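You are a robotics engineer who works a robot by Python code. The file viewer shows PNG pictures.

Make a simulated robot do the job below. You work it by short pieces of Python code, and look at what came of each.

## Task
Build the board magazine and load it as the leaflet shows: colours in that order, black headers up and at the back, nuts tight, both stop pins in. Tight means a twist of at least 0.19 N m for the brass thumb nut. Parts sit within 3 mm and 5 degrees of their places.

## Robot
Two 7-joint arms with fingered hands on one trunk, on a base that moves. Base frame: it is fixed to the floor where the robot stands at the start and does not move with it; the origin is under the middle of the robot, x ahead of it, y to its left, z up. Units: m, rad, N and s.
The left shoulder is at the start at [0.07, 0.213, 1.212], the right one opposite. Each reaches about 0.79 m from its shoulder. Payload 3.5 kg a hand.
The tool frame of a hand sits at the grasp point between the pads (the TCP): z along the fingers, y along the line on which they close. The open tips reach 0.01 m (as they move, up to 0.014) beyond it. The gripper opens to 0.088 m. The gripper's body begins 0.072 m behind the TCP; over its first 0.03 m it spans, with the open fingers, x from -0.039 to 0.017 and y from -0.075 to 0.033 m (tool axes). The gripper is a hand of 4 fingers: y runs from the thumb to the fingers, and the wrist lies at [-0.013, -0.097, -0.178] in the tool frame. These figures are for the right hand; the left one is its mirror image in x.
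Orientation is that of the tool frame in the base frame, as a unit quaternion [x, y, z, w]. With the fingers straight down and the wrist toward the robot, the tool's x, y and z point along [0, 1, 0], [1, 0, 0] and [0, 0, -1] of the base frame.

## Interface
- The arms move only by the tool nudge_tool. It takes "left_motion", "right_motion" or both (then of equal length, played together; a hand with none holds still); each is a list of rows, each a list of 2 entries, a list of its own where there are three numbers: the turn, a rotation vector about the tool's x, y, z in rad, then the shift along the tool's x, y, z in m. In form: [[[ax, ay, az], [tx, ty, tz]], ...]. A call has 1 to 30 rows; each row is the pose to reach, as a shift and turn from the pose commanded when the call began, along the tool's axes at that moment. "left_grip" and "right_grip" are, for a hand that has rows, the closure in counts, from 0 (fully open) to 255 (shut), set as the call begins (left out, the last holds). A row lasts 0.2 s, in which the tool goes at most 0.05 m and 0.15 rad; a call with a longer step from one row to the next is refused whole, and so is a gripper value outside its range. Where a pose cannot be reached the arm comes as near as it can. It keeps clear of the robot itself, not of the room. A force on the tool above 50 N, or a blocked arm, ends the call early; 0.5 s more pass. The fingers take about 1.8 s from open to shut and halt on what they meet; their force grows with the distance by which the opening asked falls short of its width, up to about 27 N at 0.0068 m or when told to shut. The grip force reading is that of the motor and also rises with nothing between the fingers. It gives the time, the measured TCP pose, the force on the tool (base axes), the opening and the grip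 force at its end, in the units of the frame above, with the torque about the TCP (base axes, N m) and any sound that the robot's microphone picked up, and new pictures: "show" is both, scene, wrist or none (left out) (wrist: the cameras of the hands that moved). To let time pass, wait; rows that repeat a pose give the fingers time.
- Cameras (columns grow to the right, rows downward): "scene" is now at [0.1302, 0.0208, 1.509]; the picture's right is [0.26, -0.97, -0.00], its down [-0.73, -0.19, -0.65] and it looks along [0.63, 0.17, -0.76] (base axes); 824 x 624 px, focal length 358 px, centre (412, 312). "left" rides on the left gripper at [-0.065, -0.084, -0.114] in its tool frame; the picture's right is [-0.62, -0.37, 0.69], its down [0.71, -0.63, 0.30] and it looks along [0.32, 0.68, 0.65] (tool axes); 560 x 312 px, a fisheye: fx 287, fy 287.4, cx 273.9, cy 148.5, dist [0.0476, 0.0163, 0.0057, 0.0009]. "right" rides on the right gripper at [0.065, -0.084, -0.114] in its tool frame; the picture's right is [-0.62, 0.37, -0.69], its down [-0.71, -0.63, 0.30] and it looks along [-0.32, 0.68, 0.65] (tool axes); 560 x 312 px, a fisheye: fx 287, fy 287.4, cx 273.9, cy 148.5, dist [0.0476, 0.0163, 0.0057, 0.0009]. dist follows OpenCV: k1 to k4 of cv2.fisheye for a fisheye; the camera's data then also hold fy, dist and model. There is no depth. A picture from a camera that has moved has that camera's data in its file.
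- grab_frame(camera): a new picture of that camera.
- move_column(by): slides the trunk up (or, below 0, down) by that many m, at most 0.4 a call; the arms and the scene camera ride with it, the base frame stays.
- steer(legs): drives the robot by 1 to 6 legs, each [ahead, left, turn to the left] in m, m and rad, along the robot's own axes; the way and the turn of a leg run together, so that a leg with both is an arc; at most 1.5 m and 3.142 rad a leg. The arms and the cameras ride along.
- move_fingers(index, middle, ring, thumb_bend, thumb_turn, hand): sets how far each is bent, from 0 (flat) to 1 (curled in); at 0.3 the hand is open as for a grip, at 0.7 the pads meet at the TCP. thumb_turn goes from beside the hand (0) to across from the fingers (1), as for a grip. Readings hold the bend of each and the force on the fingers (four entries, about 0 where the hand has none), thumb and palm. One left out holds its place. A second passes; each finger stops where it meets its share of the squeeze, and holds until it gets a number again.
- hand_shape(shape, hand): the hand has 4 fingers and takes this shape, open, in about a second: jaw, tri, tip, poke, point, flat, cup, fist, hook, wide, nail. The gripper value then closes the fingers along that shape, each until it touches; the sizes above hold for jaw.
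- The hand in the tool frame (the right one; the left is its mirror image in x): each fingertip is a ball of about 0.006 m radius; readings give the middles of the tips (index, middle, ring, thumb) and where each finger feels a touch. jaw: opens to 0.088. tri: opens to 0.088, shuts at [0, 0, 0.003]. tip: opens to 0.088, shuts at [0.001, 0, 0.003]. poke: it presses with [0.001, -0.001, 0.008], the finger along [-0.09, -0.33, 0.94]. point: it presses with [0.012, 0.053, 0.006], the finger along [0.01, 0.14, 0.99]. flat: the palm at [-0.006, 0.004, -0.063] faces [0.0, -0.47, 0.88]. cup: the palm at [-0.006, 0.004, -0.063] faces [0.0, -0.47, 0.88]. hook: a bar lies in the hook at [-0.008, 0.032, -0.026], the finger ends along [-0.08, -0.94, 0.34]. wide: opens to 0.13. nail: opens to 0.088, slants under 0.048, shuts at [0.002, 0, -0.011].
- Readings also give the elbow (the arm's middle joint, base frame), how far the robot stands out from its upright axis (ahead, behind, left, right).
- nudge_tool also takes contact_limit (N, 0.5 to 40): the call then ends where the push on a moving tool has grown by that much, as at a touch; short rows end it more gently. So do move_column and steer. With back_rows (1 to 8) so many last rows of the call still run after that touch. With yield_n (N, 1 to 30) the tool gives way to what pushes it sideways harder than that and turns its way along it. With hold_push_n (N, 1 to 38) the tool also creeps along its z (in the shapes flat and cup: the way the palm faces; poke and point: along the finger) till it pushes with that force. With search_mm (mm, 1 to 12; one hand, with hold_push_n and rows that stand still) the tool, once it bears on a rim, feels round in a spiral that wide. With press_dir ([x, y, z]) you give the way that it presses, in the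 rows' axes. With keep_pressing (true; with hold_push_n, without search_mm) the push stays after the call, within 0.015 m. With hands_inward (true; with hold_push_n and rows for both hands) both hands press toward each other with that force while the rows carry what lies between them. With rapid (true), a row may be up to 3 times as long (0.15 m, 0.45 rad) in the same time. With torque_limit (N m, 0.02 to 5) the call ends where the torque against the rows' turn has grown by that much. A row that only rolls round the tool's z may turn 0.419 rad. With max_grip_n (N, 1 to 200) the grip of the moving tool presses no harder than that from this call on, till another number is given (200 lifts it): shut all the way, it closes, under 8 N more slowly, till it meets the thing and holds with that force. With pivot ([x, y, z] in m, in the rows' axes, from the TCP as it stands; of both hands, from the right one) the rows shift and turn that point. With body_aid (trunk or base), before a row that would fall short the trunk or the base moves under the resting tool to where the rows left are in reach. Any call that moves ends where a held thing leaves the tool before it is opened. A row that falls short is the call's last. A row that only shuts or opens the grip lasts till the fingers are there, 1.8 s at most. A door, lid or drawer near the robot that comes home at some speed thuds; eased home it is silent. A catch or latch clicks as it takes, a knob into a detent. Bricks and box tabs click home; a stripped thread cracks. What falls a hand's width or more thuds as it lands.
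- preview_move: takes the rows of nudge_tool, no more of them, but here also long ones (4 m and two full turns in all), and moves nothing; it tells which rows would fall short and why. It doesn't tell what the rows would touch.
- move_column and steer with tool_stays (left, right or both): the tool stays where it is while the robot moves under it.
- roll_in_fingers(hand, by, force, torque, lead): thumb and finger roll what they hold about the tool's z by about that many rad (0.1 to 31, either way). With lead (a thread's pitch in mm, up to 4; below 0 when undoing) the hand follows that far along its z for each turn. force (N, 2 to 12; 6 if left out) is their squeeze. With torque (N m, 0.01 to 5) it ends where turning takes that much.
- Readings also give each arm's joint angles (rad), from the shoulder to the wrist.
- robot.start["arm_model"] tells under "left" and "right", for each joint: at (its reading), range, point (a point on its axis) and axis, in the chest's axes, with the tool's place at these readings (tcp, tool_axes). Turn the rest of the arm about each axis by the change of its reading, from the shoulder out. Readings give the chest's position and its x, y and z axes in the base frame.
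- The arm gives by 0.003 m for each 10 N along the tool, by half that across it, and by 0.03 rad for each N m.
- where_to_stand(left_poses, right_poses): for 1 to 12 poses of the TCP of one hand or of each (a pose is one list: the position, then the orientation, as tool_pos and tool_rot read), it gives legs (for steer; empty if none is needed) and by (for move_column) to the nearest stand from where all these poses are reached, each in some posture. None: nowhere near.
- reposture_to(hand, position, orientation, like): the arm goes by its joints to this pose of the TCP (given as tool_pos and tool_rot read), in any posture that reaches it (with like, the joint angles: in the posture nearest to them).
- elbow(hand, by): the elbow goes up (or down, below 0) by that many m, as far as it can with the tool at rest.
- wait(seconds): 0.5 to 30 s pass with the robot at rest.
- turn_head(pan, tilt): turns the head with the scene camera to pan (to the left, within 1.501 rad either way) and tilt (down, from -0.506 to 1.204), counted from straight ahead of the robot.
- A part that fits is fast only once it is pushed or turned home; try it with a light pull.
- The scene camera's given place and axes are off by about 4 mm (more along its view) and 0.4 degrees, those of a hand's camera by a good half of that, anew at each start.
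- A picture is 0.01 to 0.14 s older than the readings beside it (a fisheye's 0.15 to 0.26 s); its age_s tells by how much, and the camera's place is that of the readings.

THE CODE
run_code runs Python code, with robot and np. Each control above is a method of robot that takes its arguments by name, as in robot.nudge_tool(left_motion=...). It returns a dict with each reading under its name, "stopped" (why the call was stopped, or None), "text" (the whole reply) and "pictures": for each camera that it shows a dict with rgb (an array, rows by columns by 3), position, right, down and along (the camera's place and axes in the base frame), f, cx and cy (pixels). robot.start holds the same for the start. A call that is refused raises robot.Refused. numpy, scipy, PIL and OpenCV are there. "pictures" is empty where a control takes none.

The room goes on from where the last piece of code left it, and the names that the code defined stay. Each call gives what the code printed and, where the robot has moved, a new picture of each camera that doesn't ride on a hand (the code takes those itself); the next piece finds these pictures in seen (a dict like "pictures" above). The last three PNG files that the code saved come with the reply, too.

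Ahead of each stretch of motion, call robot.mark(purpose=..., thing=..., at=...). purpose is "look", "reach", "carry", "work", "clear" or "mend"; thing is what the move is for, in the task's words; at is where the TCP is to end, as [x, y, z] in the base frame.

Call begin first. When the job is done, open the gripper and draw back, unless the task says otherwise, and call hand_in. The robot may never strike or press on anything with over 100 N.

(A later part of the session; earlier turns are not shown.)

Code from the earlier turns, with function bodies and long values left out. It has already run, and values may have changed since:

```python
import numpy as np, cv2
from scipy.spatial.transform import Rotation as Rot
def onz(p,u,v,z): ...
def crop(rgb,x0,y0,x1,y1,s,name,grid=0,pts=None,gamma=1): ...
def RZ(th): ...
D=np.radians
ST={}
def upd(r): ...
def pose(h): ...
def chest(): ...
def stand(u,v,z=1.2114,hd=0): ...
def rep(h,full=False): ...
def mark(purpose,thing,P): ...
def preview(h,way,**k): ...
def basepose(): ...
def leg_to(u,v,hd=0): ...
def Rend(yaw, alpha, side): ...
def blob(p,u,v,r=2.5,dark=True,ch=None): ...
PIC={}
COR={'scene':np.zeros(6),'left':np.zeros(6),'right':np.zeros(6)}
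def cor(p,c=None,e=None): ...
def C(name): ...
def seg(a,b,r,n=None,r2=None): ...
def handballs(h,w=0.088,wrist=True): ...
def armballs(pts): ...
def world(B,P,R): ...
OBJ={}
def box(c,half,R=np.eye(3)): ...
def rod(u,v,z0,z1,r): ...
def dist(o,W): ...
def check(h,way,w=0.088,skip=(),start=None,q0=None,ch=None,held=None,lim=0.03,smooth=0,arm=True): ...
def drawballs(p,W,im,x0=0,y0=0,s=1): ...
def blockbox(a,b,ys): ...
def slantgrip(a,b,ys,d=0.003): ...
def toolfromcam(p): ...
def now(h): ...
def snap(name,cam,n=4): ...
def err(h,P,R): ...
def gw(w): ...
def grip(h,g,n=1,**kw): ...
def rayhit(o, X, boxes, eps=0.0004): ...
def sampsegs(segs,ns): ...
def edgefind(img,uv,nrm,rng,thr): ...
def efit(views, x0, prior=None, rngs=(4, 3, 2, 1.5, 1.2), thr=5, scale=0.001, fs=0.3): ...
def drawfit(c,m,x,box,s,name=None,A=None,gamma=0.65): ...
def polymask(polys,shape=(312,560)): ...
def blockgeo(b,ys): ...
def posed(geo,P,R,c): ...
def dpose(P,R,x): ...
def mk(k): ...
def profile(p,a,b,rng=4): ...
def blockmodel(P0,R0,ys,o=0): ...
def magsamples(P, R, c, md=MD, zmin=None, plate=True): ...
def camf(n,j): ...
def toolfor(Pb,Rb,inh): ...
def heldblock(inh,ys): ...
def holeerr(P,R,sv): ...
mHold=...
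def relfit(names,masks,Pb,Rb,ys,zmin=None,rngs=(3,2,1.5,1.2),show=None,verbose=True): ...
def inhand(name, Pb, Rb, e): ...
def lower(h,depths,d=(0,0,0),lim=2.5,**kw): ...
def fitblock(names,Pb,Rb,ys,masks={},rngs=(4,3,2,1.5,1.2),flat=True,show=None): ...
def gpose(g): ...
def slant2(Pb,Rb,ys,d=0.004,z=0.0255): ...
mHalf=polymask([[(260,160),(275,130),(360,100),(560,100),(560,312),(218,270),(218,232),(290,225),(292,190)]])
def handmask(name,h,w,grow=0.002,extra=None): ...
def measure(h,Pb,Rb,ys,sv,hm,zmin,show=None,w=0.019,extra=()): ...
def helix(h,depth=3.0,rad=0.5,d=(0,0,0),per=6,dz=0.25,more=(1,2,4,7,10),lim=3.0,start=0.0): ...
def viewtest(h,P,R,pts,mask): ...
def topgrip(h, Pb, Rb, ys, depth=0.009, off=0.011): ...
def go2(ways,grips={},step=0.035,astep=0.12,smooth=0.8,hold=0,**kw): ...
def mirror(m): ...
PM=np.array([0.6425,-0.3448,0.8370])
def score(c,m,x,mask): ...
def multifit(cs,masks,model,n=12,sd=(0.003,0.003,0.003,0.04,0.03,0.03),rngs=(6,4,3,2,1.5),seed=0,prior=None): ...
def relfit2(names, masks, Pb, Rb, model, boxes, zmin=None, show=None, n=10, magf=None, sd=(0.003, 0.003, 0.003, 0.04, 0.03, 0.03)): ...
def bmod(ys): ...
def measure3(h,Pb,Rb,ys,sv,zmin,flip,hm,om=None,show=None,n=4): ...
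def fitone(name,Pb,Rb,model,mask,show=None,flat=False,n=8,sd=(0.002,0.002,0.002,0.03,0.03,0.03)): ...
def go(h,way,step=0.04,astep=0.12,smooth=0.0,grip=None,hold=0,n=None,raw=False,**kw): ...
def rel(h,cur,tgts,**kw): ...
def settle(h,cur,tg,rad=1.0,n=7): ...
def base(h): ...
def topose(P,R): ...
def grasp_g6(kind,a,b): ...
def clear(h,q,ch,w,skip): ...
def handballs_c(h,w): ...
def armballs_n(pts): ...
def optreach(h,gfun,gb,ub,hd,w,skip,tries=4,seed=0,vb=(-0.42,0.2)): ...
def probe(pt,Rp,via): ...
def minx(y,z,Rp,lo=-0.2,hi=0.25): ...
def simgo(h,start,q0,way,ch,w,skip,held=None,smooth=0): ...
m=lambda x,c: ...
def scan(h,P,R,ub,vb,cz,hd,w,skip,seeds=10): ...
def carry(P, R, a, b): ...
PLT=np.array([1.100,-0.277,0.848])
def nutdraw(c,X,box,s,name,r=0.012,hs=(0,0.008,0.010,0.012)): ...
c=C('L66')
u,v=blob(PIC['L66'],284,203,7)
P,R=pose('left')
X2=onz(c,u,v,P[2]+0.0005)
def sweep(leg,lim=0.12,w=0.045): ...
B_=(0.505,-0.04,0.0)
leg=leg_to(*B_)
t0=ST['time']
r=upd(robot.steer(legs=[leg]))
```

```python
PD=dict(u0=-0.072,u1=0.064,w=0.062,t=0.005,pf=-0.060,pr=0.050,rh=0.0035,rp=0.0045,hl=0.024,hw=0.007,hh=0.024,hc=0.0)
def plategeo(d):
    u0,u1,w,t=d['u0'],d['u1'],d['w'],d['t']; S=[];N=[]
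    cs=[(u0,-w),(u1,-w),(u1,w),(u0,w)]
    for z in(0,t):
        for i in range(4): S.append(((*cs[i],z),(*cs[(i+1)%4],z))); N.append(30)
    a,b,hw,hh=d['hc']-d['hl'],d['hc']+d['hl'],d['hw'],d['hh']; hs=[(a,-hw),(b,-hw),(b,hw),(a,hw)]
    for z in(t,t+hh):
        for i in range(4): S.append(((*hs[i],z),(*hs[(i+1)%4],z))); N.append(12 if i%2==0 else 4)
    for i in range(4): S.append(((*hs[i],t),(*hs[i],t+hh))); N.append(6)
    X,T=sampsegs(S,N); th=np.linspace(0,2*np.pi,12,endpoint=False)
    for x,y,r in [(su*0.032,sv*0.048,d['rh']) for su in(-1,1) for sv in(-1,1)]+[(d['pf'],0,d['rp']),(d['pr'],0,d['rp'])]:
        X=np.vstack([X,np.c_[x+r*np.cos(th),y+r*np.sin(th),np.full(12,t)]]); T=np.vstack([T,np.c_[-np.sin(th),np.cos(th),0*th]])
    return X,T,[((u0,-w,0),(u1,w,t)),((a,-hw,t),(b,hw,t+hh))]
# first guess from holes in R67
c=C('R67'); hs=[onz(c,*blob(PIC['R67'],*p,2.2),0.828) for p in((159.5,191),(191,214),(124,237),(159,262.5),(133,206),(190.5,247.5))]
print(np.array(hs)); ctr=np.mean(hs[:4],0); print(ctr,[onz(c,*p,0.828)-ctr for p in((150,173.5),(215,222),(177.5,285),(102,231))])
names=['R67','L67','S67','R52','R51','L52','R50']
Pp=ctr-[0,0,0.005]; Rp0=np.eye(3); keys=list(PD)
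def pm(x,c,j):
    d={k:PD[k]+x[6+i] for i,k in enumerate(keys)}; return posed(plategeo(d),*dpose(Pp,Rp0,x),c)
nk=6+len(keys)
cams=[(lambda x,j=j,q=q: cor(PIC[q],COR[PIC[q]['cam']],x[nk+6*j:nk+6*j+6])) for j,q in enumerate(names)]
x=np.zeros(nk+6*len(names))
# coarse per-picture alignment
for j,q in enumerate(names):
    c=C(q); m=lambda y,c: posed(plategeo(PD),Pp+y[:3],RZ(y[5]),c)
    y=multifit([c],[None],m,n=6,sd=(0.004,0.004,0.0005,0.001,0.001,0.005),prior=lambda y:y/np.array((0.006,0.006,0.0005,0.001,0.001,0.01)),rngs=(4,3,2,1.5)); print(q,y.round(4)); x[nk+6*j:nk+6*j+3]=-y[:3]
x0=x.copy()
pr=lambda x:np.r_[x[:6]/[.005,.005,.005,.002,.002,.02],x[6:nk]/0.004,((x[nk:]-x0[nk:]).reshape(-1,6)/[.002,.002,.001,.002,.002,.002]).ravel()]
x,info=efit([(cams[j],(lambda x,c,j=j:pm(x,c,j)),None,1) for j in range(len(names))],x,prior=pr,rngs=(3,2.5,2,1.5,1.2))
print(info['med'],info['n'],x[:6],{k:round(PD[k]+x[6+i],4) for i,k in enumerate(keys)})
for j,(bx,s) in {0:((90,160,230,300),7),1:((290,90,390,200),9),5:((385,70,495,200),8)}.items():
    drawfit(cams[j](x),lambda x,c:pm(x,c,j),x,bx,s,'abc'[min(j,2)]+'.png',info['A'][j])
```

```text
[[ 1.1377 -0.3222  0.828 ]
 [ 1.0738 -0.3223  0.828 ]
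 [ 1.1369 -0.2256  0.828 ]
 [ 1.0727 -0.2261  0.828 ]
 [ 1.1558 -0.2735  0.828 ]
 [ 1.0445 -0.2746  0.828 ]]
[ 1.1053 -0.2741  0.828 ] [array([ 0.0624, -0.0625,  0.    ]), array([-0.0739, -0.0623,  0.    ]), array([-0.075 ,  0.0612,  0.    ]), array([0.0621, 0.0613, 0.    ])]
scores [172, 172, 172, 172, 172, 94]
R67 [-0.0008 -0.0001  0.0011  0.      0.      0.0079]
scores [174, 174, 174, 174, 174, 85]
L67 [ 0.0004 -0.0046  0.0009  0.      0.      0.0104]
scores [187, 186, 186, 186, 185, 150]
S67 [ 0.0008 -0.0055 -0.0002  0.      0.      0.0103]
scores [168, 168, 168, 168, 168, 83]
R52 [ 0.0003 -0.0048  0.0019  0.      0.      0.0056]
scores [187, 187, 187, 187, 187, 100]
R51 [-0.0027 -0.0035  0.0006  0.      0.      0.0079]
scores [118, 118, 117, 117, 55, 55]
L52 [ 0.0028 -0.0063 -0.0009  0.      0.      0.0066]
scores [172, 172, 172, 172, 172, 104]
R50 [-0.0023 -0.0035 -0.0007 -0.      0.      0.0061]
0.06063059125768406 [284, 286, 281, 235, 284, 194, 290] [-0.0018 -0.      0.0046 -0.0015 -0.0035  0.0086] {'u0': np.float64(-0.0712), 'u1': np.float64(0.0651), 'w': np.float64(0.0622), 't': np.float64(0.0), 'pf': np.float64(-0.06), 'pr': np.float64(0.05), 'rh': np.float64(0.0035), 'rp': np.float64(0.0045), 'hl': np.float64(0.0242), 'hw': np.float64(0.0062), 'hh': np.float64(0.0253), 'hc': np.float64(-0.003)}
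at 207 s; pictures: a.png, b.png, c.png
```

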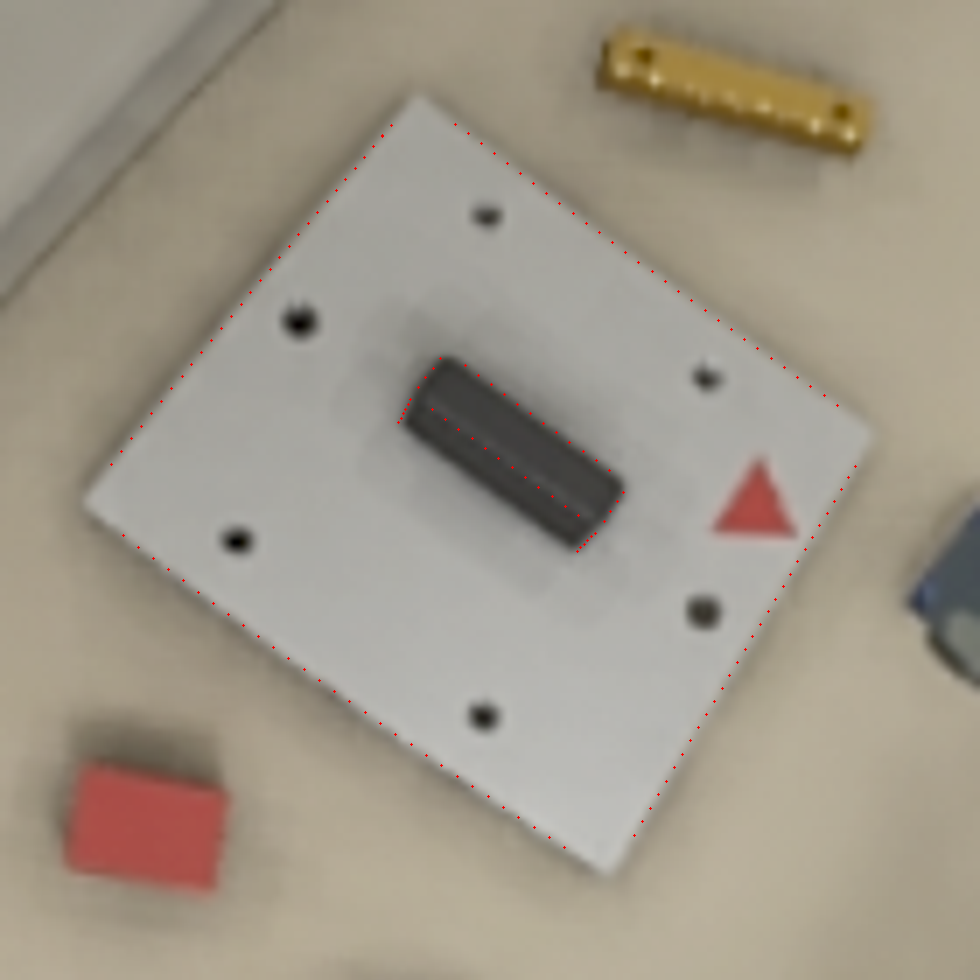

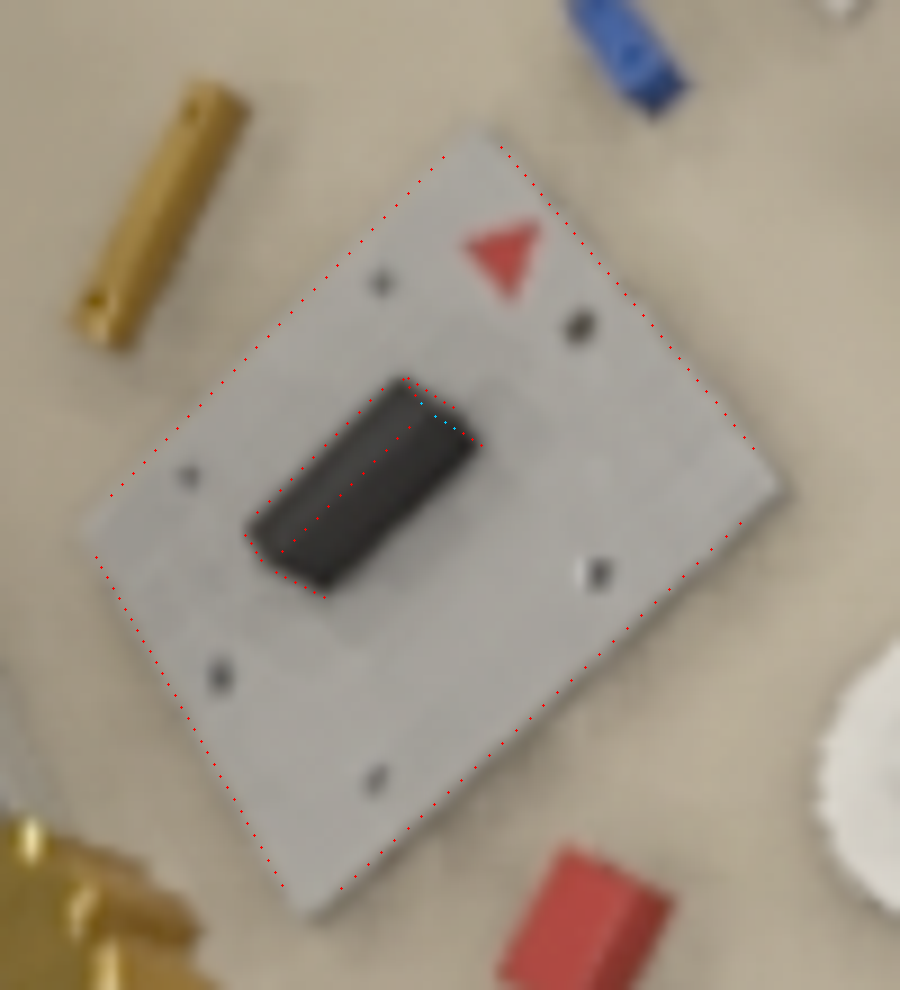

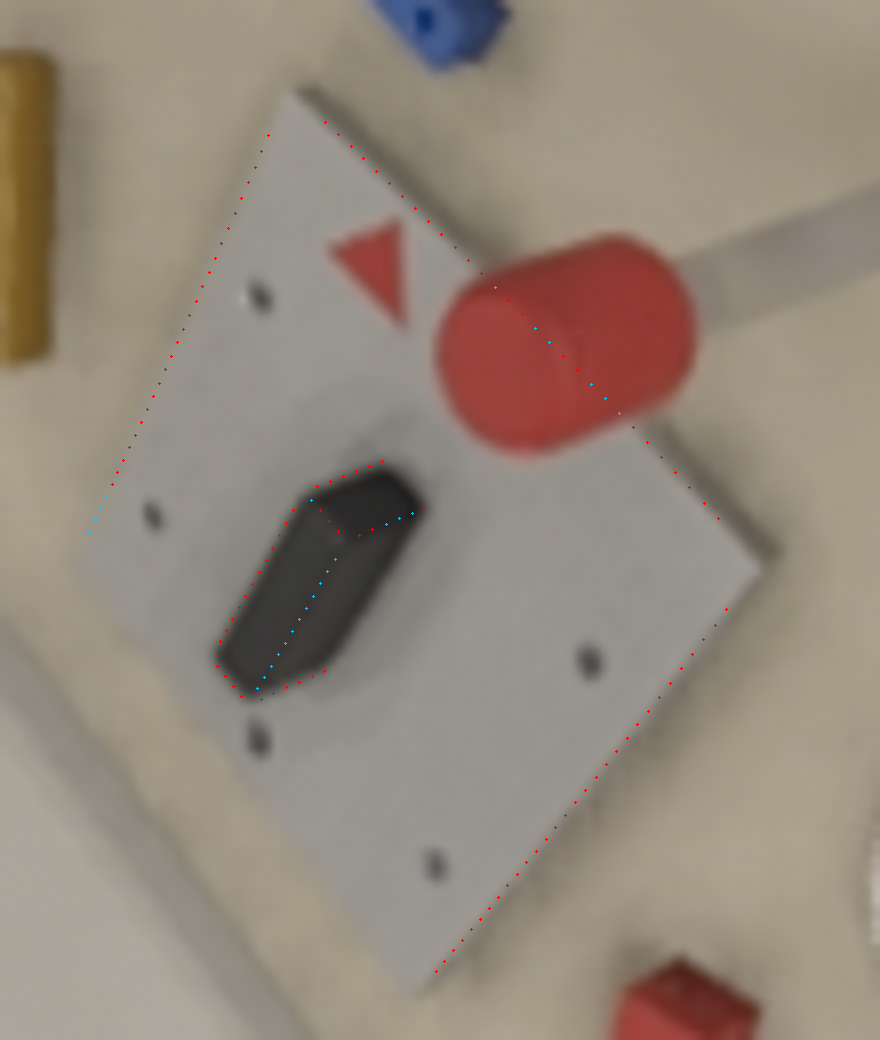

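```python
PD.update(u0=-0.074,u1=0.062,w=0.062,t=0.006,hl=0.024,hw=0.006,hh=0.025,hc=-0.006,rh=0.0035,rp=0.0042)
Pp=np.r_[ctr[:2],0.822]; Rp0=RZ(0.008)
OBJ['topplate']=box(Pp+[-0.006,0,0.003],[0.068,0.062,0.003]); OBJ['handle']=box(Pp+[-0.006,0,0.0185],[0.024,0.006,0.0125])
Rg=Rp0@Rend(0,D(15),-1); Pg=Pp+Rp0@[-0.004,-0.001,0.022]
way=[(Pg+[-0.01,0.015,0.15],Rg),(Pg+[0,0,0.04],Rg)]
print(simgo('right',pose('right'),ST['right_joint angles'],way+[(Pg,Rg)],chest(),0.042,['table'])[:4]); print(preview('right',way+[(Pg,Rg)]))
```

```text
(array([ 1.48  , -0.196 ,  0.1249,  0.8456,  0.8779, -0.3234,  1.388 ]), np.float64(0.0002), np.float64(0.2), {'wallB': (0.049, 1.0, [0.07, -0.09, -0.12]), 'handle': (0.013, 1.0, [0.0, -0.03, 0.0]), 'topplate': (0.001, 1.0, [-0.02, 0.03, 0.0]), 'pinL': (0.051, 1.0, 'arm16'), 'pinR': (0.066, 1.0, 'arm16'), 'bar': (0.07, 1.0, [0.01, 0.03, -0.01]), 'blue': (0.065, 1.0, [-0.02, 0.04, -0.02])})
every row is in reach
right fingertips at the last pose, as now bent (base frame): [[1.143, 0.098, 0.841], [1.13, 0.093, 0.838], [1.116, 0.087, 0.837], [1.119, 0.148, 0.842]]
at 207 s; pictures: scene
```

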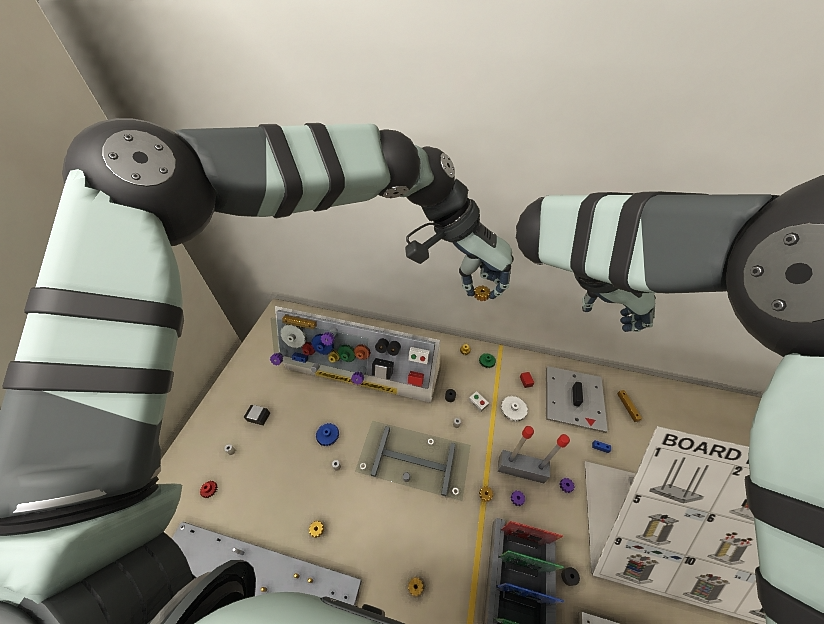

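```python
mark('reach','top plate',Pg)
go('right',way,step=0.035,smooth=0.8,raw=True); rep('right'); now('right'); now('left')
snap('L68','left',4); snap('R68','right',6); snap('S68','scene',4)
def pmod(d=None):
    g=plategeo(d or PD); return (lambda P,R,c: posed(g,P,R,c)),g[2]
P,R=fitone('R68',Pp,Rp0,pmod()[0],mHalf,flat=True,show=((90,40,400,312),4))
crop(PIC['L68']['rgb'],150,0,450,220,4,'b.png',gamma=0.7)
```

```text
right P [ 1.0997 -0.2785  0.884 ] z [ 0.256  0.004 -0.967] y [ 0.009 -1.    -0.002] F [-0.2 -0.2  0.4] T [-0.01 -0.02  0.02] w 0.0416 gf 0.0
   q [1.649, -0.161, 0.197, 1.061, 0.904, -0.269, 1.403] elbow [ 0.863 -0.196  1.265] chest [ 0.5091 -0.0309  1.2724] stopped None t 209.7
scores [103, 101, 101, 101, 101, 82, 68, 45]
fit [ 1.1046 -0.2774  0.8231] [0.05 0.01 0.55]
at 210 s; pictures: scene, a.png, b.png
```

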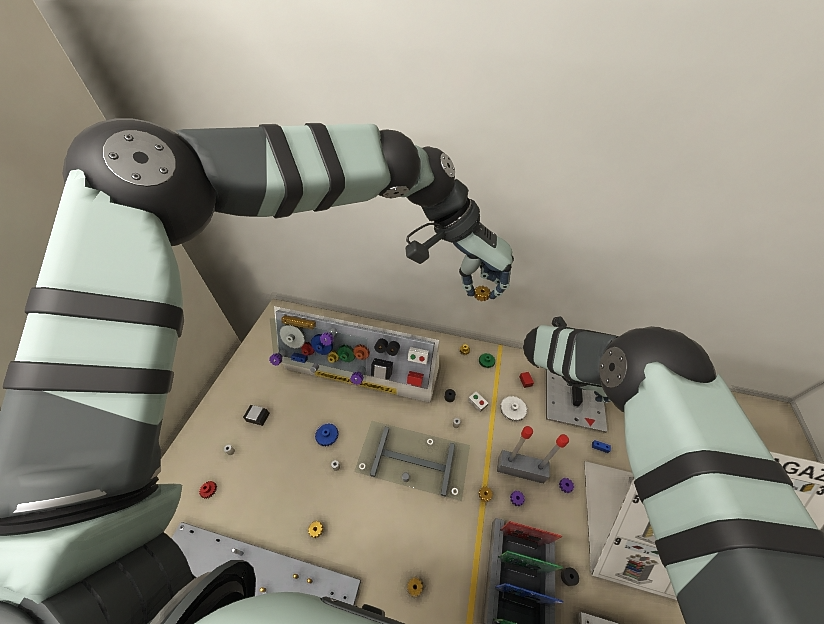

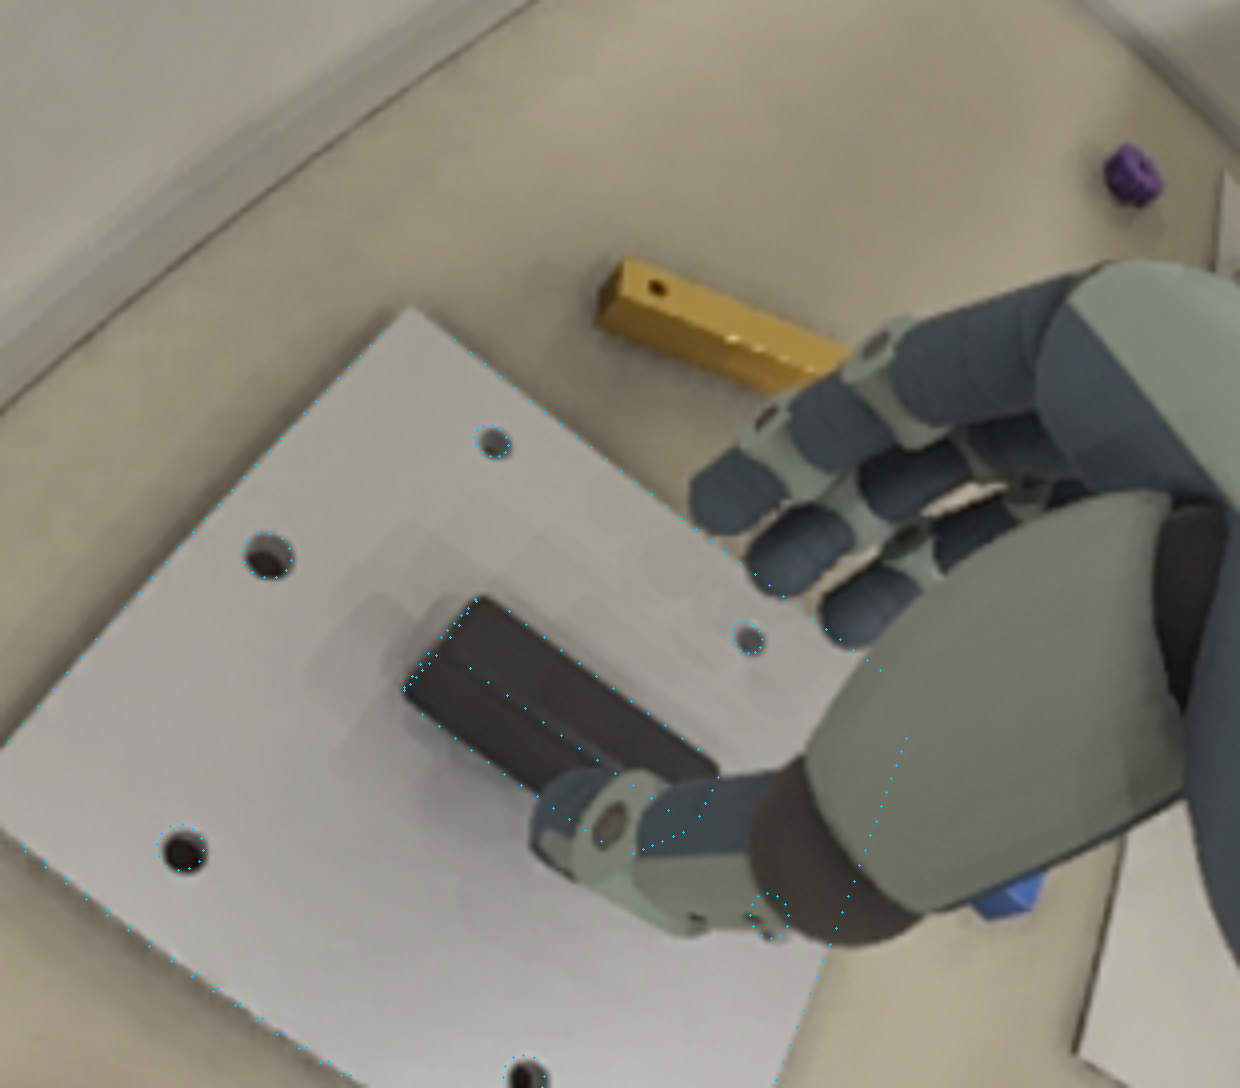

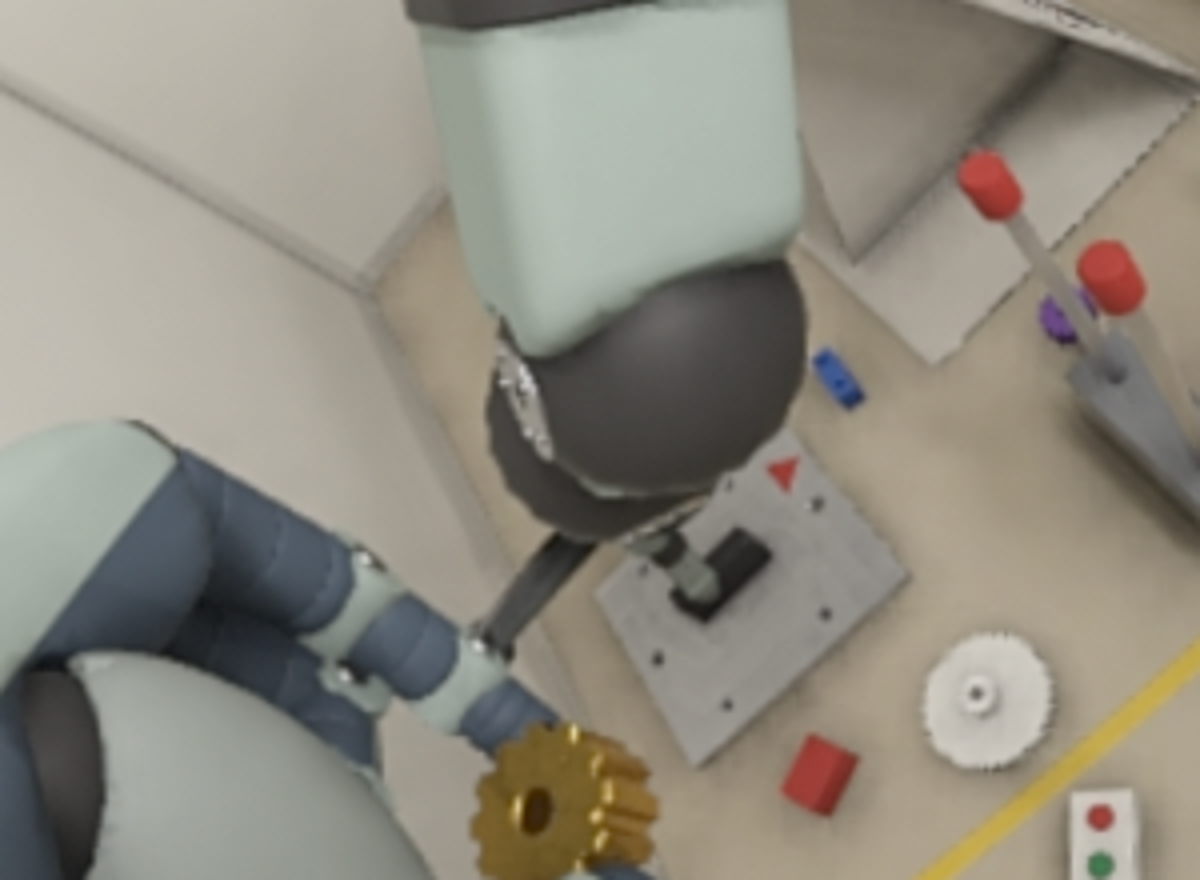

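```python
def plategeo(d,bottom=False):
    u0,u1,w,t=d['u0'],d['u1'],d['w'],d['t']; S=[];N=[]
    cs=[(u0,-w),(u1,-w),(u1,w),(u0,w)]
    for z in((0,t) if bottom else (t,)):
        for i in range(4): S.append(((*cs[i],z),(*cs[(i+1)%4],z))); N.append(30)
    a,b,hw,hh=d['hc']-d['hl'],d['hc']+d['hl'],d['hw'],d['hh']; hs=[(a,-hw),(b,-hw),(b,hw),(a,hw)]
    for z in(t,t+hh):
        for i in range(4): S.append(((*hs[i],z),(*hs[(i+1)%4],z))); N.append(12 if i%2==0 else 4)
    for i in range(4): S.append(((*hs[i],t),(*hs[i],t+hh))); N.append(6)
    X,T=sampsegs(S,N); th=np.linspace(0,2*np.pi,20,endpoint=False)
    for x,y,r in [(su*0.032,sv*0.048,d['rh']) for su in(-1,1) for sv in(-1,1)]+[(d['pf'],0,d['rp']),(d['pr'],0,d['rp'])]:
        X=np.vstack([X,np.c_[x+r*np.cos(th),y+r*np.sin(th),np.full(20,t)]]); T=np.vstack([T,np.c_[-np.sin(th),np.cos(th),0*th]])
    return X,T,[((u0,-w,0),(u1,w,t)),((a,-hw,t),(b,hw,t+hh))]
Pp,Rp0=P.copy(),R.copy(); keys=[k for k in PD if k!='t']; nk=6+len(keys); names=['R68','R67','R52','L52','S67']
def pm(x,c):
    d=dict(PD); d.update({k:PD[k]+x[6+i] for i,k in enumerate(keys)}); return posed(plategeo(d),*dpose(Pp,Rp0,x),c)
cams=[(lambda x,j=j,q=q: cor(PIC[q],COR[PIC[q]['cam']],x[nk+6*j:nk+6*j+6])) for j,q in enumerate(names)]
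x=np.zeros(nk+6*len(names))
for j,q in enumerate(names[1:],1):
    c=C(q); m=lambda y,c: posed(plategeo(PD),Pp+y[:3],RZ(y[5])@Rp0,c)
    y=multifit([c],[None],m,n=4,sd=(0.003,0.003,0.0005,0.001,0.001,0.003),prior=lambda y:y/np.array((0.006,0.006,0.001,0.001,0.001,0.003)),rngs=(3,2,1.5)); x[nk+6*j:nk+6*j+3]=-y[:3]
x0=x.copy(); sp_=np.tile([.002,.002,.002,.002,.002,.002],len(names)); sp_[:6]=1e-5
pr=lambda x:np.r_[x[:6]/[.005,.005,.005,.005,.005,.02],x[6:nk]/0.004,(x[nk:]-x0[nk:])/sp_]
x,info=efit([(cams[j],pm,mHalf if j==0 else None,1 if j==0 else 0.6) for j in range(len(names))],x,prior=pr,rngs=(2.5,2,1.5,1.2))
print(info['med'],info['n'],x[:6],{k:round(float(PD[k]+x[6+i]),4) for i,k in enumerate(keys)})
drawfit(cams[0](x),pm,x,(80,60,330,312),5,'a.png',info['A'][0])
```

```text
scores [215, 215, 215, 101]
scores [190, 190, 190, 190]
scores [180, 180, 180, 180]
scores [241, 241, 241, 241]
0.06628282227263986 [198, 296, 267, 248, 296] [-0.001   0.0001 -0.     -0.0001 -0.0034 -0.0006] {'u0': -0.073, 'u1': 0.063, 'w': 0.0621, 'pf': -0.0605, 'pr': 0.0505, 'rh': 0.0032, 'rp': 0.0041, 'hl': 0.0243, 'hw': 0.0059, 'hh': 0.0255, 'hc': -0.0048}
at 210 s; pictures: a.png
```

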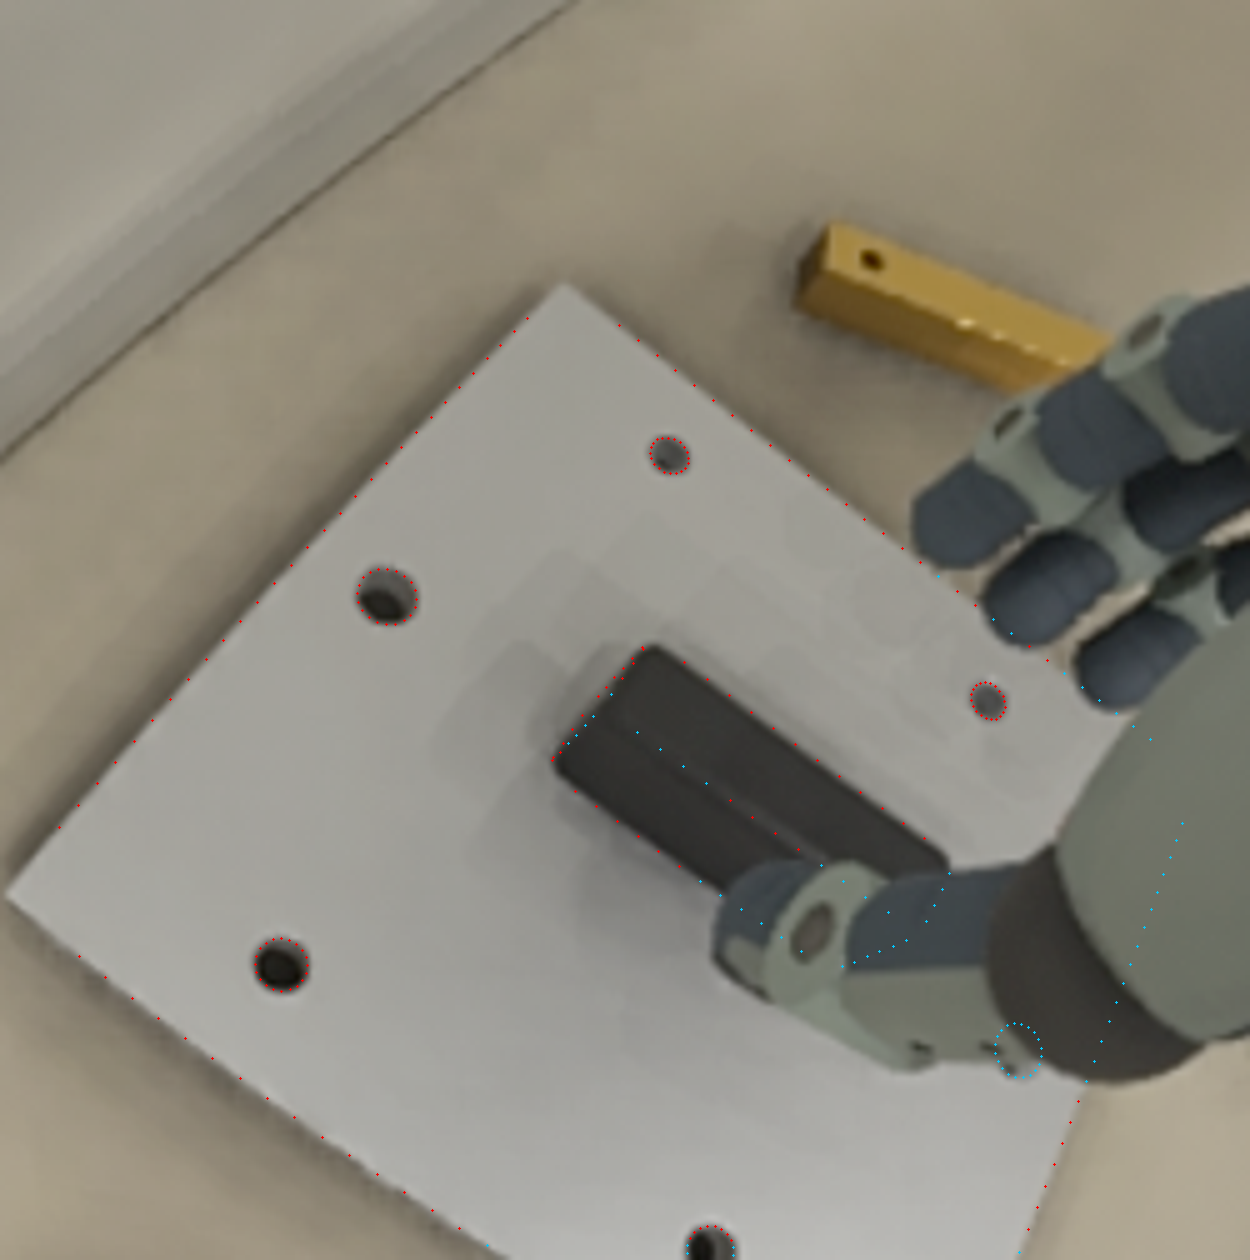

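```python
PD.update(u0=-0.073,u1=0.063,w=0.062,pf=-0.0605,pr=0.0505,rh=0.0032,rp=0.0041,hl=0.0243,hw=0.006,hh=0.0255,hc=-0.005)
Pp,Rp0=dpose(Pp,Rp0,x); Rp0=RZ(Rot.from_matrix(Rp0).as_euler('xyz')[2])
Rg=Rp0@Rend(0,D(15),-1); Pg=Pp+Rp0@[-0.003,-0.001,0.0225]
go('right',[(Pg+[0,0,0.018],Rg),(Pg,Rg)],step=0.012,raw=True,contact_limit=4); rep('right'); now('right'); err('right',Pg,Rg)
snap('R69','right',4); P,R=fitone('R69',Pp,Rp0,pmod()[0],mHalf,flat=True,n=3); Pt,Rt=pose('right'); print('tcp in plate',R.T@(Pt-P))
if abs((R.T@(Pt-P))[1])<0.004:
    r=grip('right',255,max_grip_n=200); rep('right'); print(ST['right_finger forces'],ST['right_touch'])
    snap('R70','right',4); P,R=fitone('R70',P,R,pmod()[0],mHold,show=((60,20,400,312),3),n=4); Pt,Rt=pose('right'); print('tcp in plate',R.T@(Pt-P))
```

```text
right P [ 1.1028 -0.2755  0.8468] z [ 0.256  0.004 -0.967] y [ 0.009 -1.    -0.002] F [ 0.1  0.9 -0.3] T [ 0.03 -0.   -0.01] w 0.0416 gf 0.0
   q [1.501, -0.192, 0.145, 0.876, 0.888, -0.305, 1.388] elbow [ 0.859 -0.187  1.224] chest [ 0.5092 -0.0309  1.2725] stopped None t 211.7
err mm [2.9 0.9 1.5] deg [0.06 0.06 0.04]
scores [128, 128, 128]
fit [ 1.1057 -0.2797  0.8216] [-0.17  0.06  0.56]
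tcp in plate [-0.0021  0.0023  0.0255]
right P [ 1.1028 -0.2749  0.8464] z [ 0.258  0.002 -0.966] y [ 0.012 -1.     0.001] F [0.1 0.6 0. ] T [-0.02  0.01  0.06] w 0.0092 gf 27.0
   q [1.501, -0.192, 0.145, 0.88, 0.888, -0.302, 1.388] elbow [ 0.859 -0.187  1.224] chest [ 0.5096 -0.031   1.2724] stopped None t 214.5
[14.4, 7.3, 3.1, 0.0, 24.7, 0.0] [[0.004, 0.009, 0.0033], [-0.0079, 0.0094, 0.0026], [-0.0218, 0.0078, -0.0001], [0.0012, -0.0053, 0.0026]]
scores [123, 123, 123, 123]
fit [ 1.1052 -0.2771  0.822 ] [-0.23  0.32 -2.61]
tcp in plate [-0.0026  0.0008  0.0231]
at 215 s; pictures: scene, a.png
```

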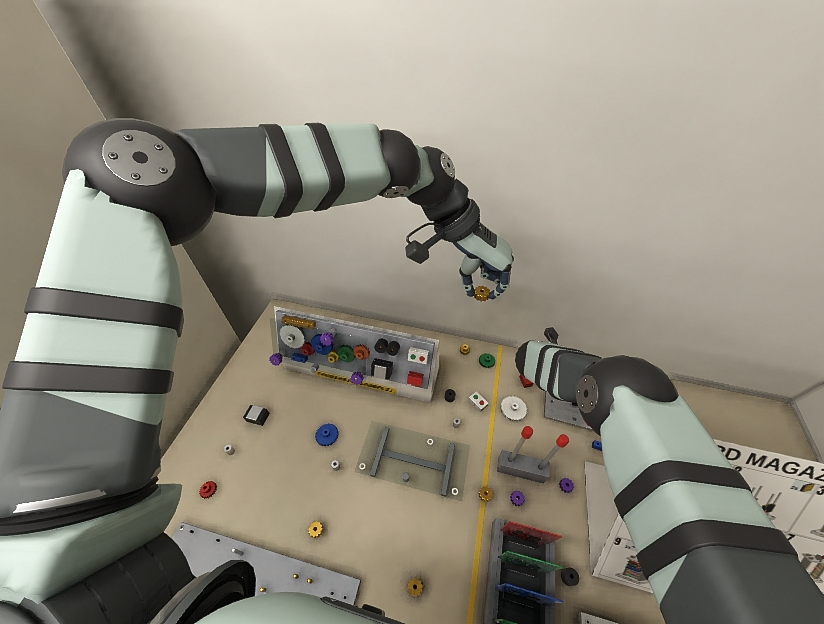

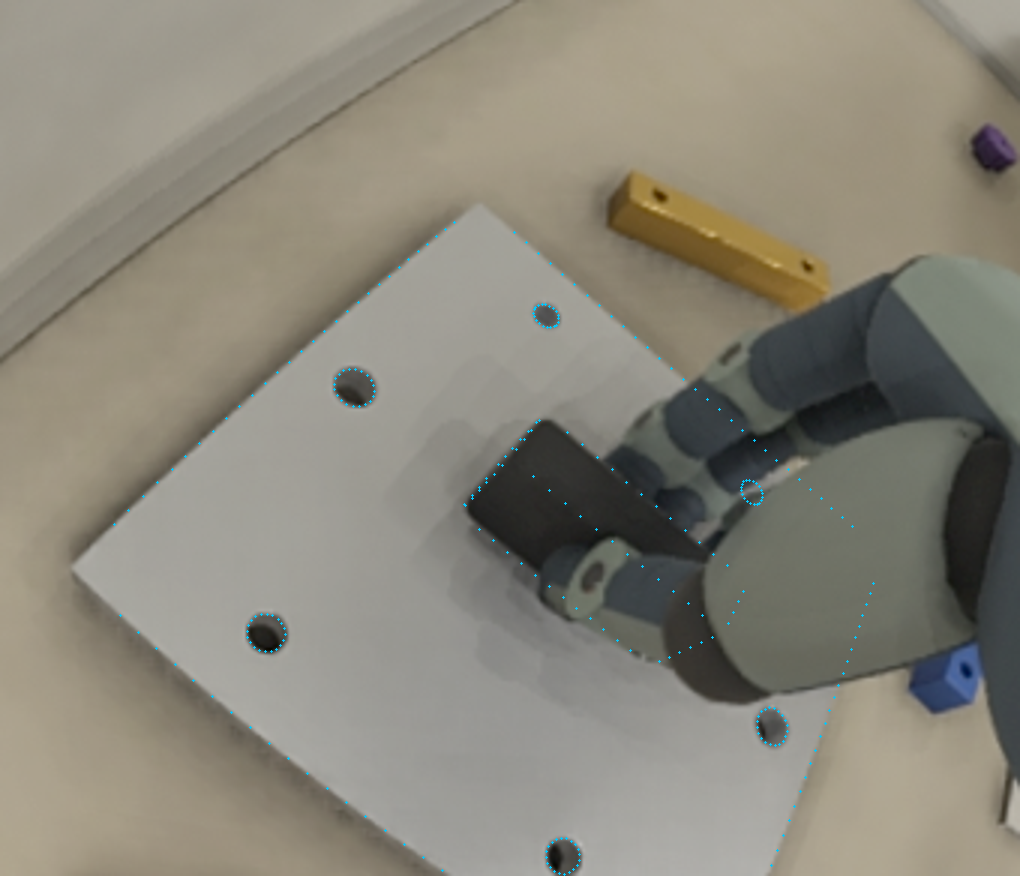

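```python
INP=(Rt.T@(P-Pt),Rt.T@R); Pt,Rt=pose('right')
PpM=PM+[0,0,0.144]
mark('carry','top plate',toolfor(PpM,np.eye(3),INP)[0])
del OBJ['topplate'],OBJ['handle']
up=np.r_[Pt[0]-0.02,Pt[1]+0.02,1.17]; way=[(Pt+[0,0,0.015],Rt),(Pt+[0,0,0.06],Rt),(up,Rt)]
def heldplate(inh):
    B=np.array([(x,y,0.003,0.008) for x in np.linspace(-0.068,0.058,6) for y in np.linspace(-0.057,0.057,6)]); return np.c_[B[:,:3]@inh[1].T+inh[0],B[:,3]]
print(simgo('right',(Pt,Rt),ST['right_joint angles'],way,chest(),0.012,['table'],held=heldplate(INP))[:4]); print(preview('right',way))
go('right',[(Pt+[0,0,0.02],Rt)],step=0.007,raw=True,hold=1); rep('right'); print(ST['right_finger forces'],ST.get('right_mean force'))
snap('R71','right',3); P2,R2=pose('right'); P,R=fitone('R71',P2+R2@INP[0],R2@INP[1],pmod()[0],mHold,show=((60,20,400,312),3),n=6); print('tcp in plate',R.T@(P2-P))
```

```text
(array([ 2.3901, -0.1563,  0.3393,  1.4093,  1.0826, -0.6101,  1.1713]), np.float64(0.0), np.float64(0.22), {'wallB': (0.031, 0.06, [0.06, -0.05, 0.04]), 'pinL': (0.067, 0.06, 'arm17'), 'bar': (0.032, 0.06, [0.03, 0.06, 0.03]), 'blue': (0.025, 0.06, [-0.07, 0.05, 0.0])})
every row is in reach
right fingertips at the last pose, as now bent (base frame): [[1.109, 0.125, 1.169], [1.099, 0.12, 1.166], [1.085, 0.115, 1.165], [1.1, 0.142, 1.169]]
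right P [ 1.1029 -0.2735  0.8683] z [ 0.258  0.004 -0.966] y [ 0.011 -1.    -0.001] F [ 0.7 -0.1 -4.9] T [ 0.02 -0.02 -0.02] w 0.0091 gf 27.2
   q [1.588, -0.18, 0.183, 0.983, 0.904, -0.284, 1.396] elbow [ 0.862 -0.189  1.25 ] chest [ 0.5089 -0.0325  1.2722] stopped None t 215.6
[15.9, 7.3, 1.5, 0.1, 24.4, 0.0] [0.16, -0.28, 0.13]
scores [132, 58, 45, 44, 30, 17]
fit [ 1.1041 -0.2754  0.8459] [ 3.64  0.66 -9.13]
tcp in plate [-0.0032  0.0014  0.023 ]
at 216 s; pictures: scene, a.png
```

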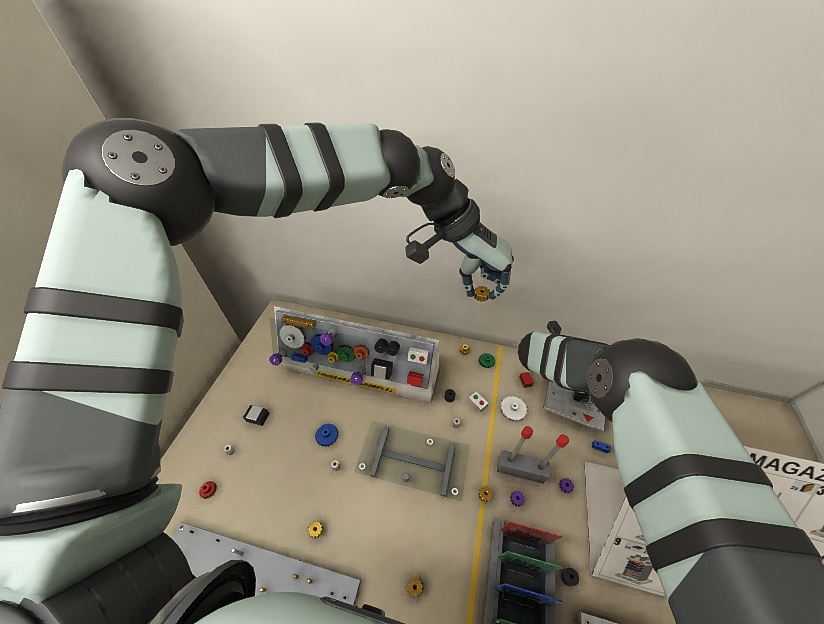

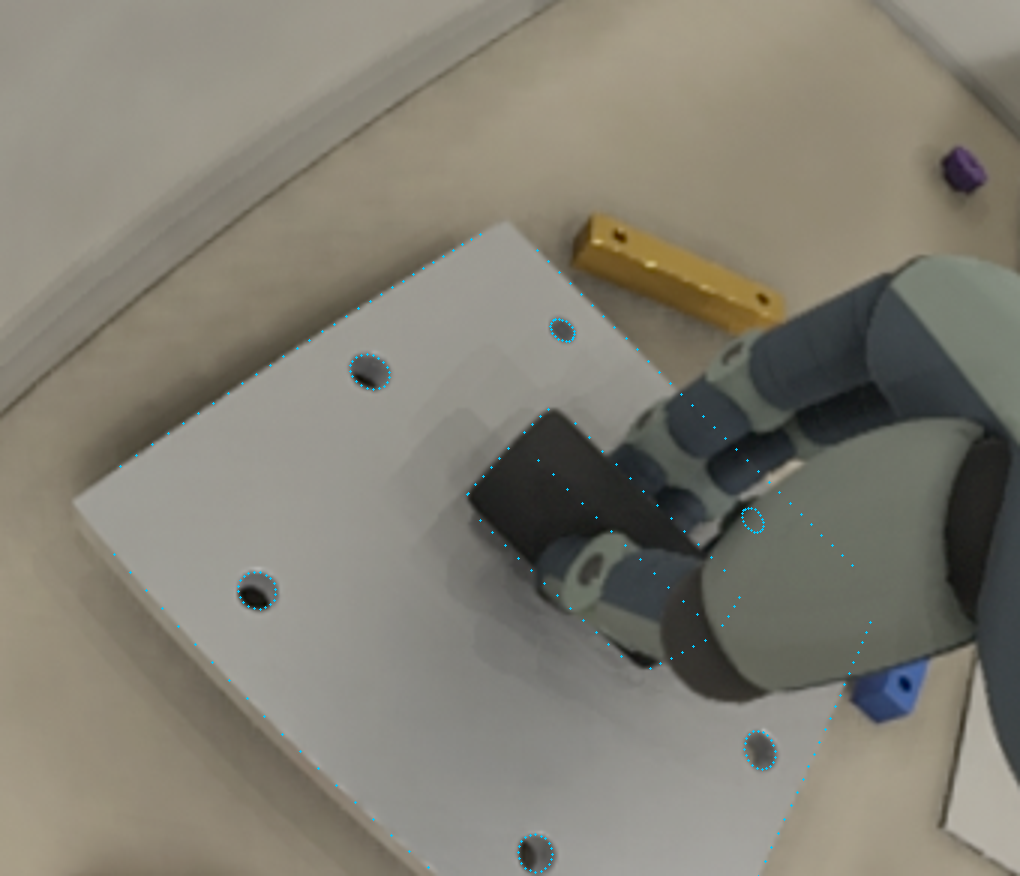

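```python
INP=(R2.T@(P-P2),R2.T@R)
go('right',[(Pt+[0,0,0.06],Rt),(up,Rt)],step=0.03,raw=True); rep('right'); print(ST['right_finger forces'],ST['right_touch'])
snap('R72','right',3); P2,R2=pose('right'); P,R=fitone('R72',P2+R2@INP[0],R2@INP[1],pmod()[0],mHold,show=((60,20,400,312),3),n=8); print('tcp in plate',R.T@(P2-P))
leg=leg_to(0.18,-0.135,0); sweep(leg)
```

```text
right P [ 1.0818 -0.2528  1.1671] z [ 0.258  0.004 -0.966] y [ 0.011 -1.    -0.001] F [-0.3 -0.5 -4.1] T [-0.02  0.02  0.  ] w 0.0095 gf 27.5
   q [2.395, -0.148, 0.365, 1.428, 1.1, -0.595, 1.183] elbow [ 0.789 -0.195  1.466] chest [ 0.5084 -0.0323  1.2722] stopped None t 219.0
[14.2, 7.1, 3.3, 0.0, 24.3, 0.0] [[0.0038, 0.0097, 0.0023], [-0.0092, 0.008, 0.0036], [-0.022, 0.006, 0.0], [-0.0011, -0.0052, 0.0019]]
scores [120, 120, 120, 120, 120, 120, 120, 50]
fit [ 1.0849 -0.2532  1.1431] [ 2.27 -0.6  -5.91]
tcp in plate [-0.0026  0.0009  0.0235]
leg [-0.323 -0.104  0.008] umax 0.504 {'wallB': 0.077, 'leaflet': 0.065}
at 219 s; pictures: scene, a.png
```

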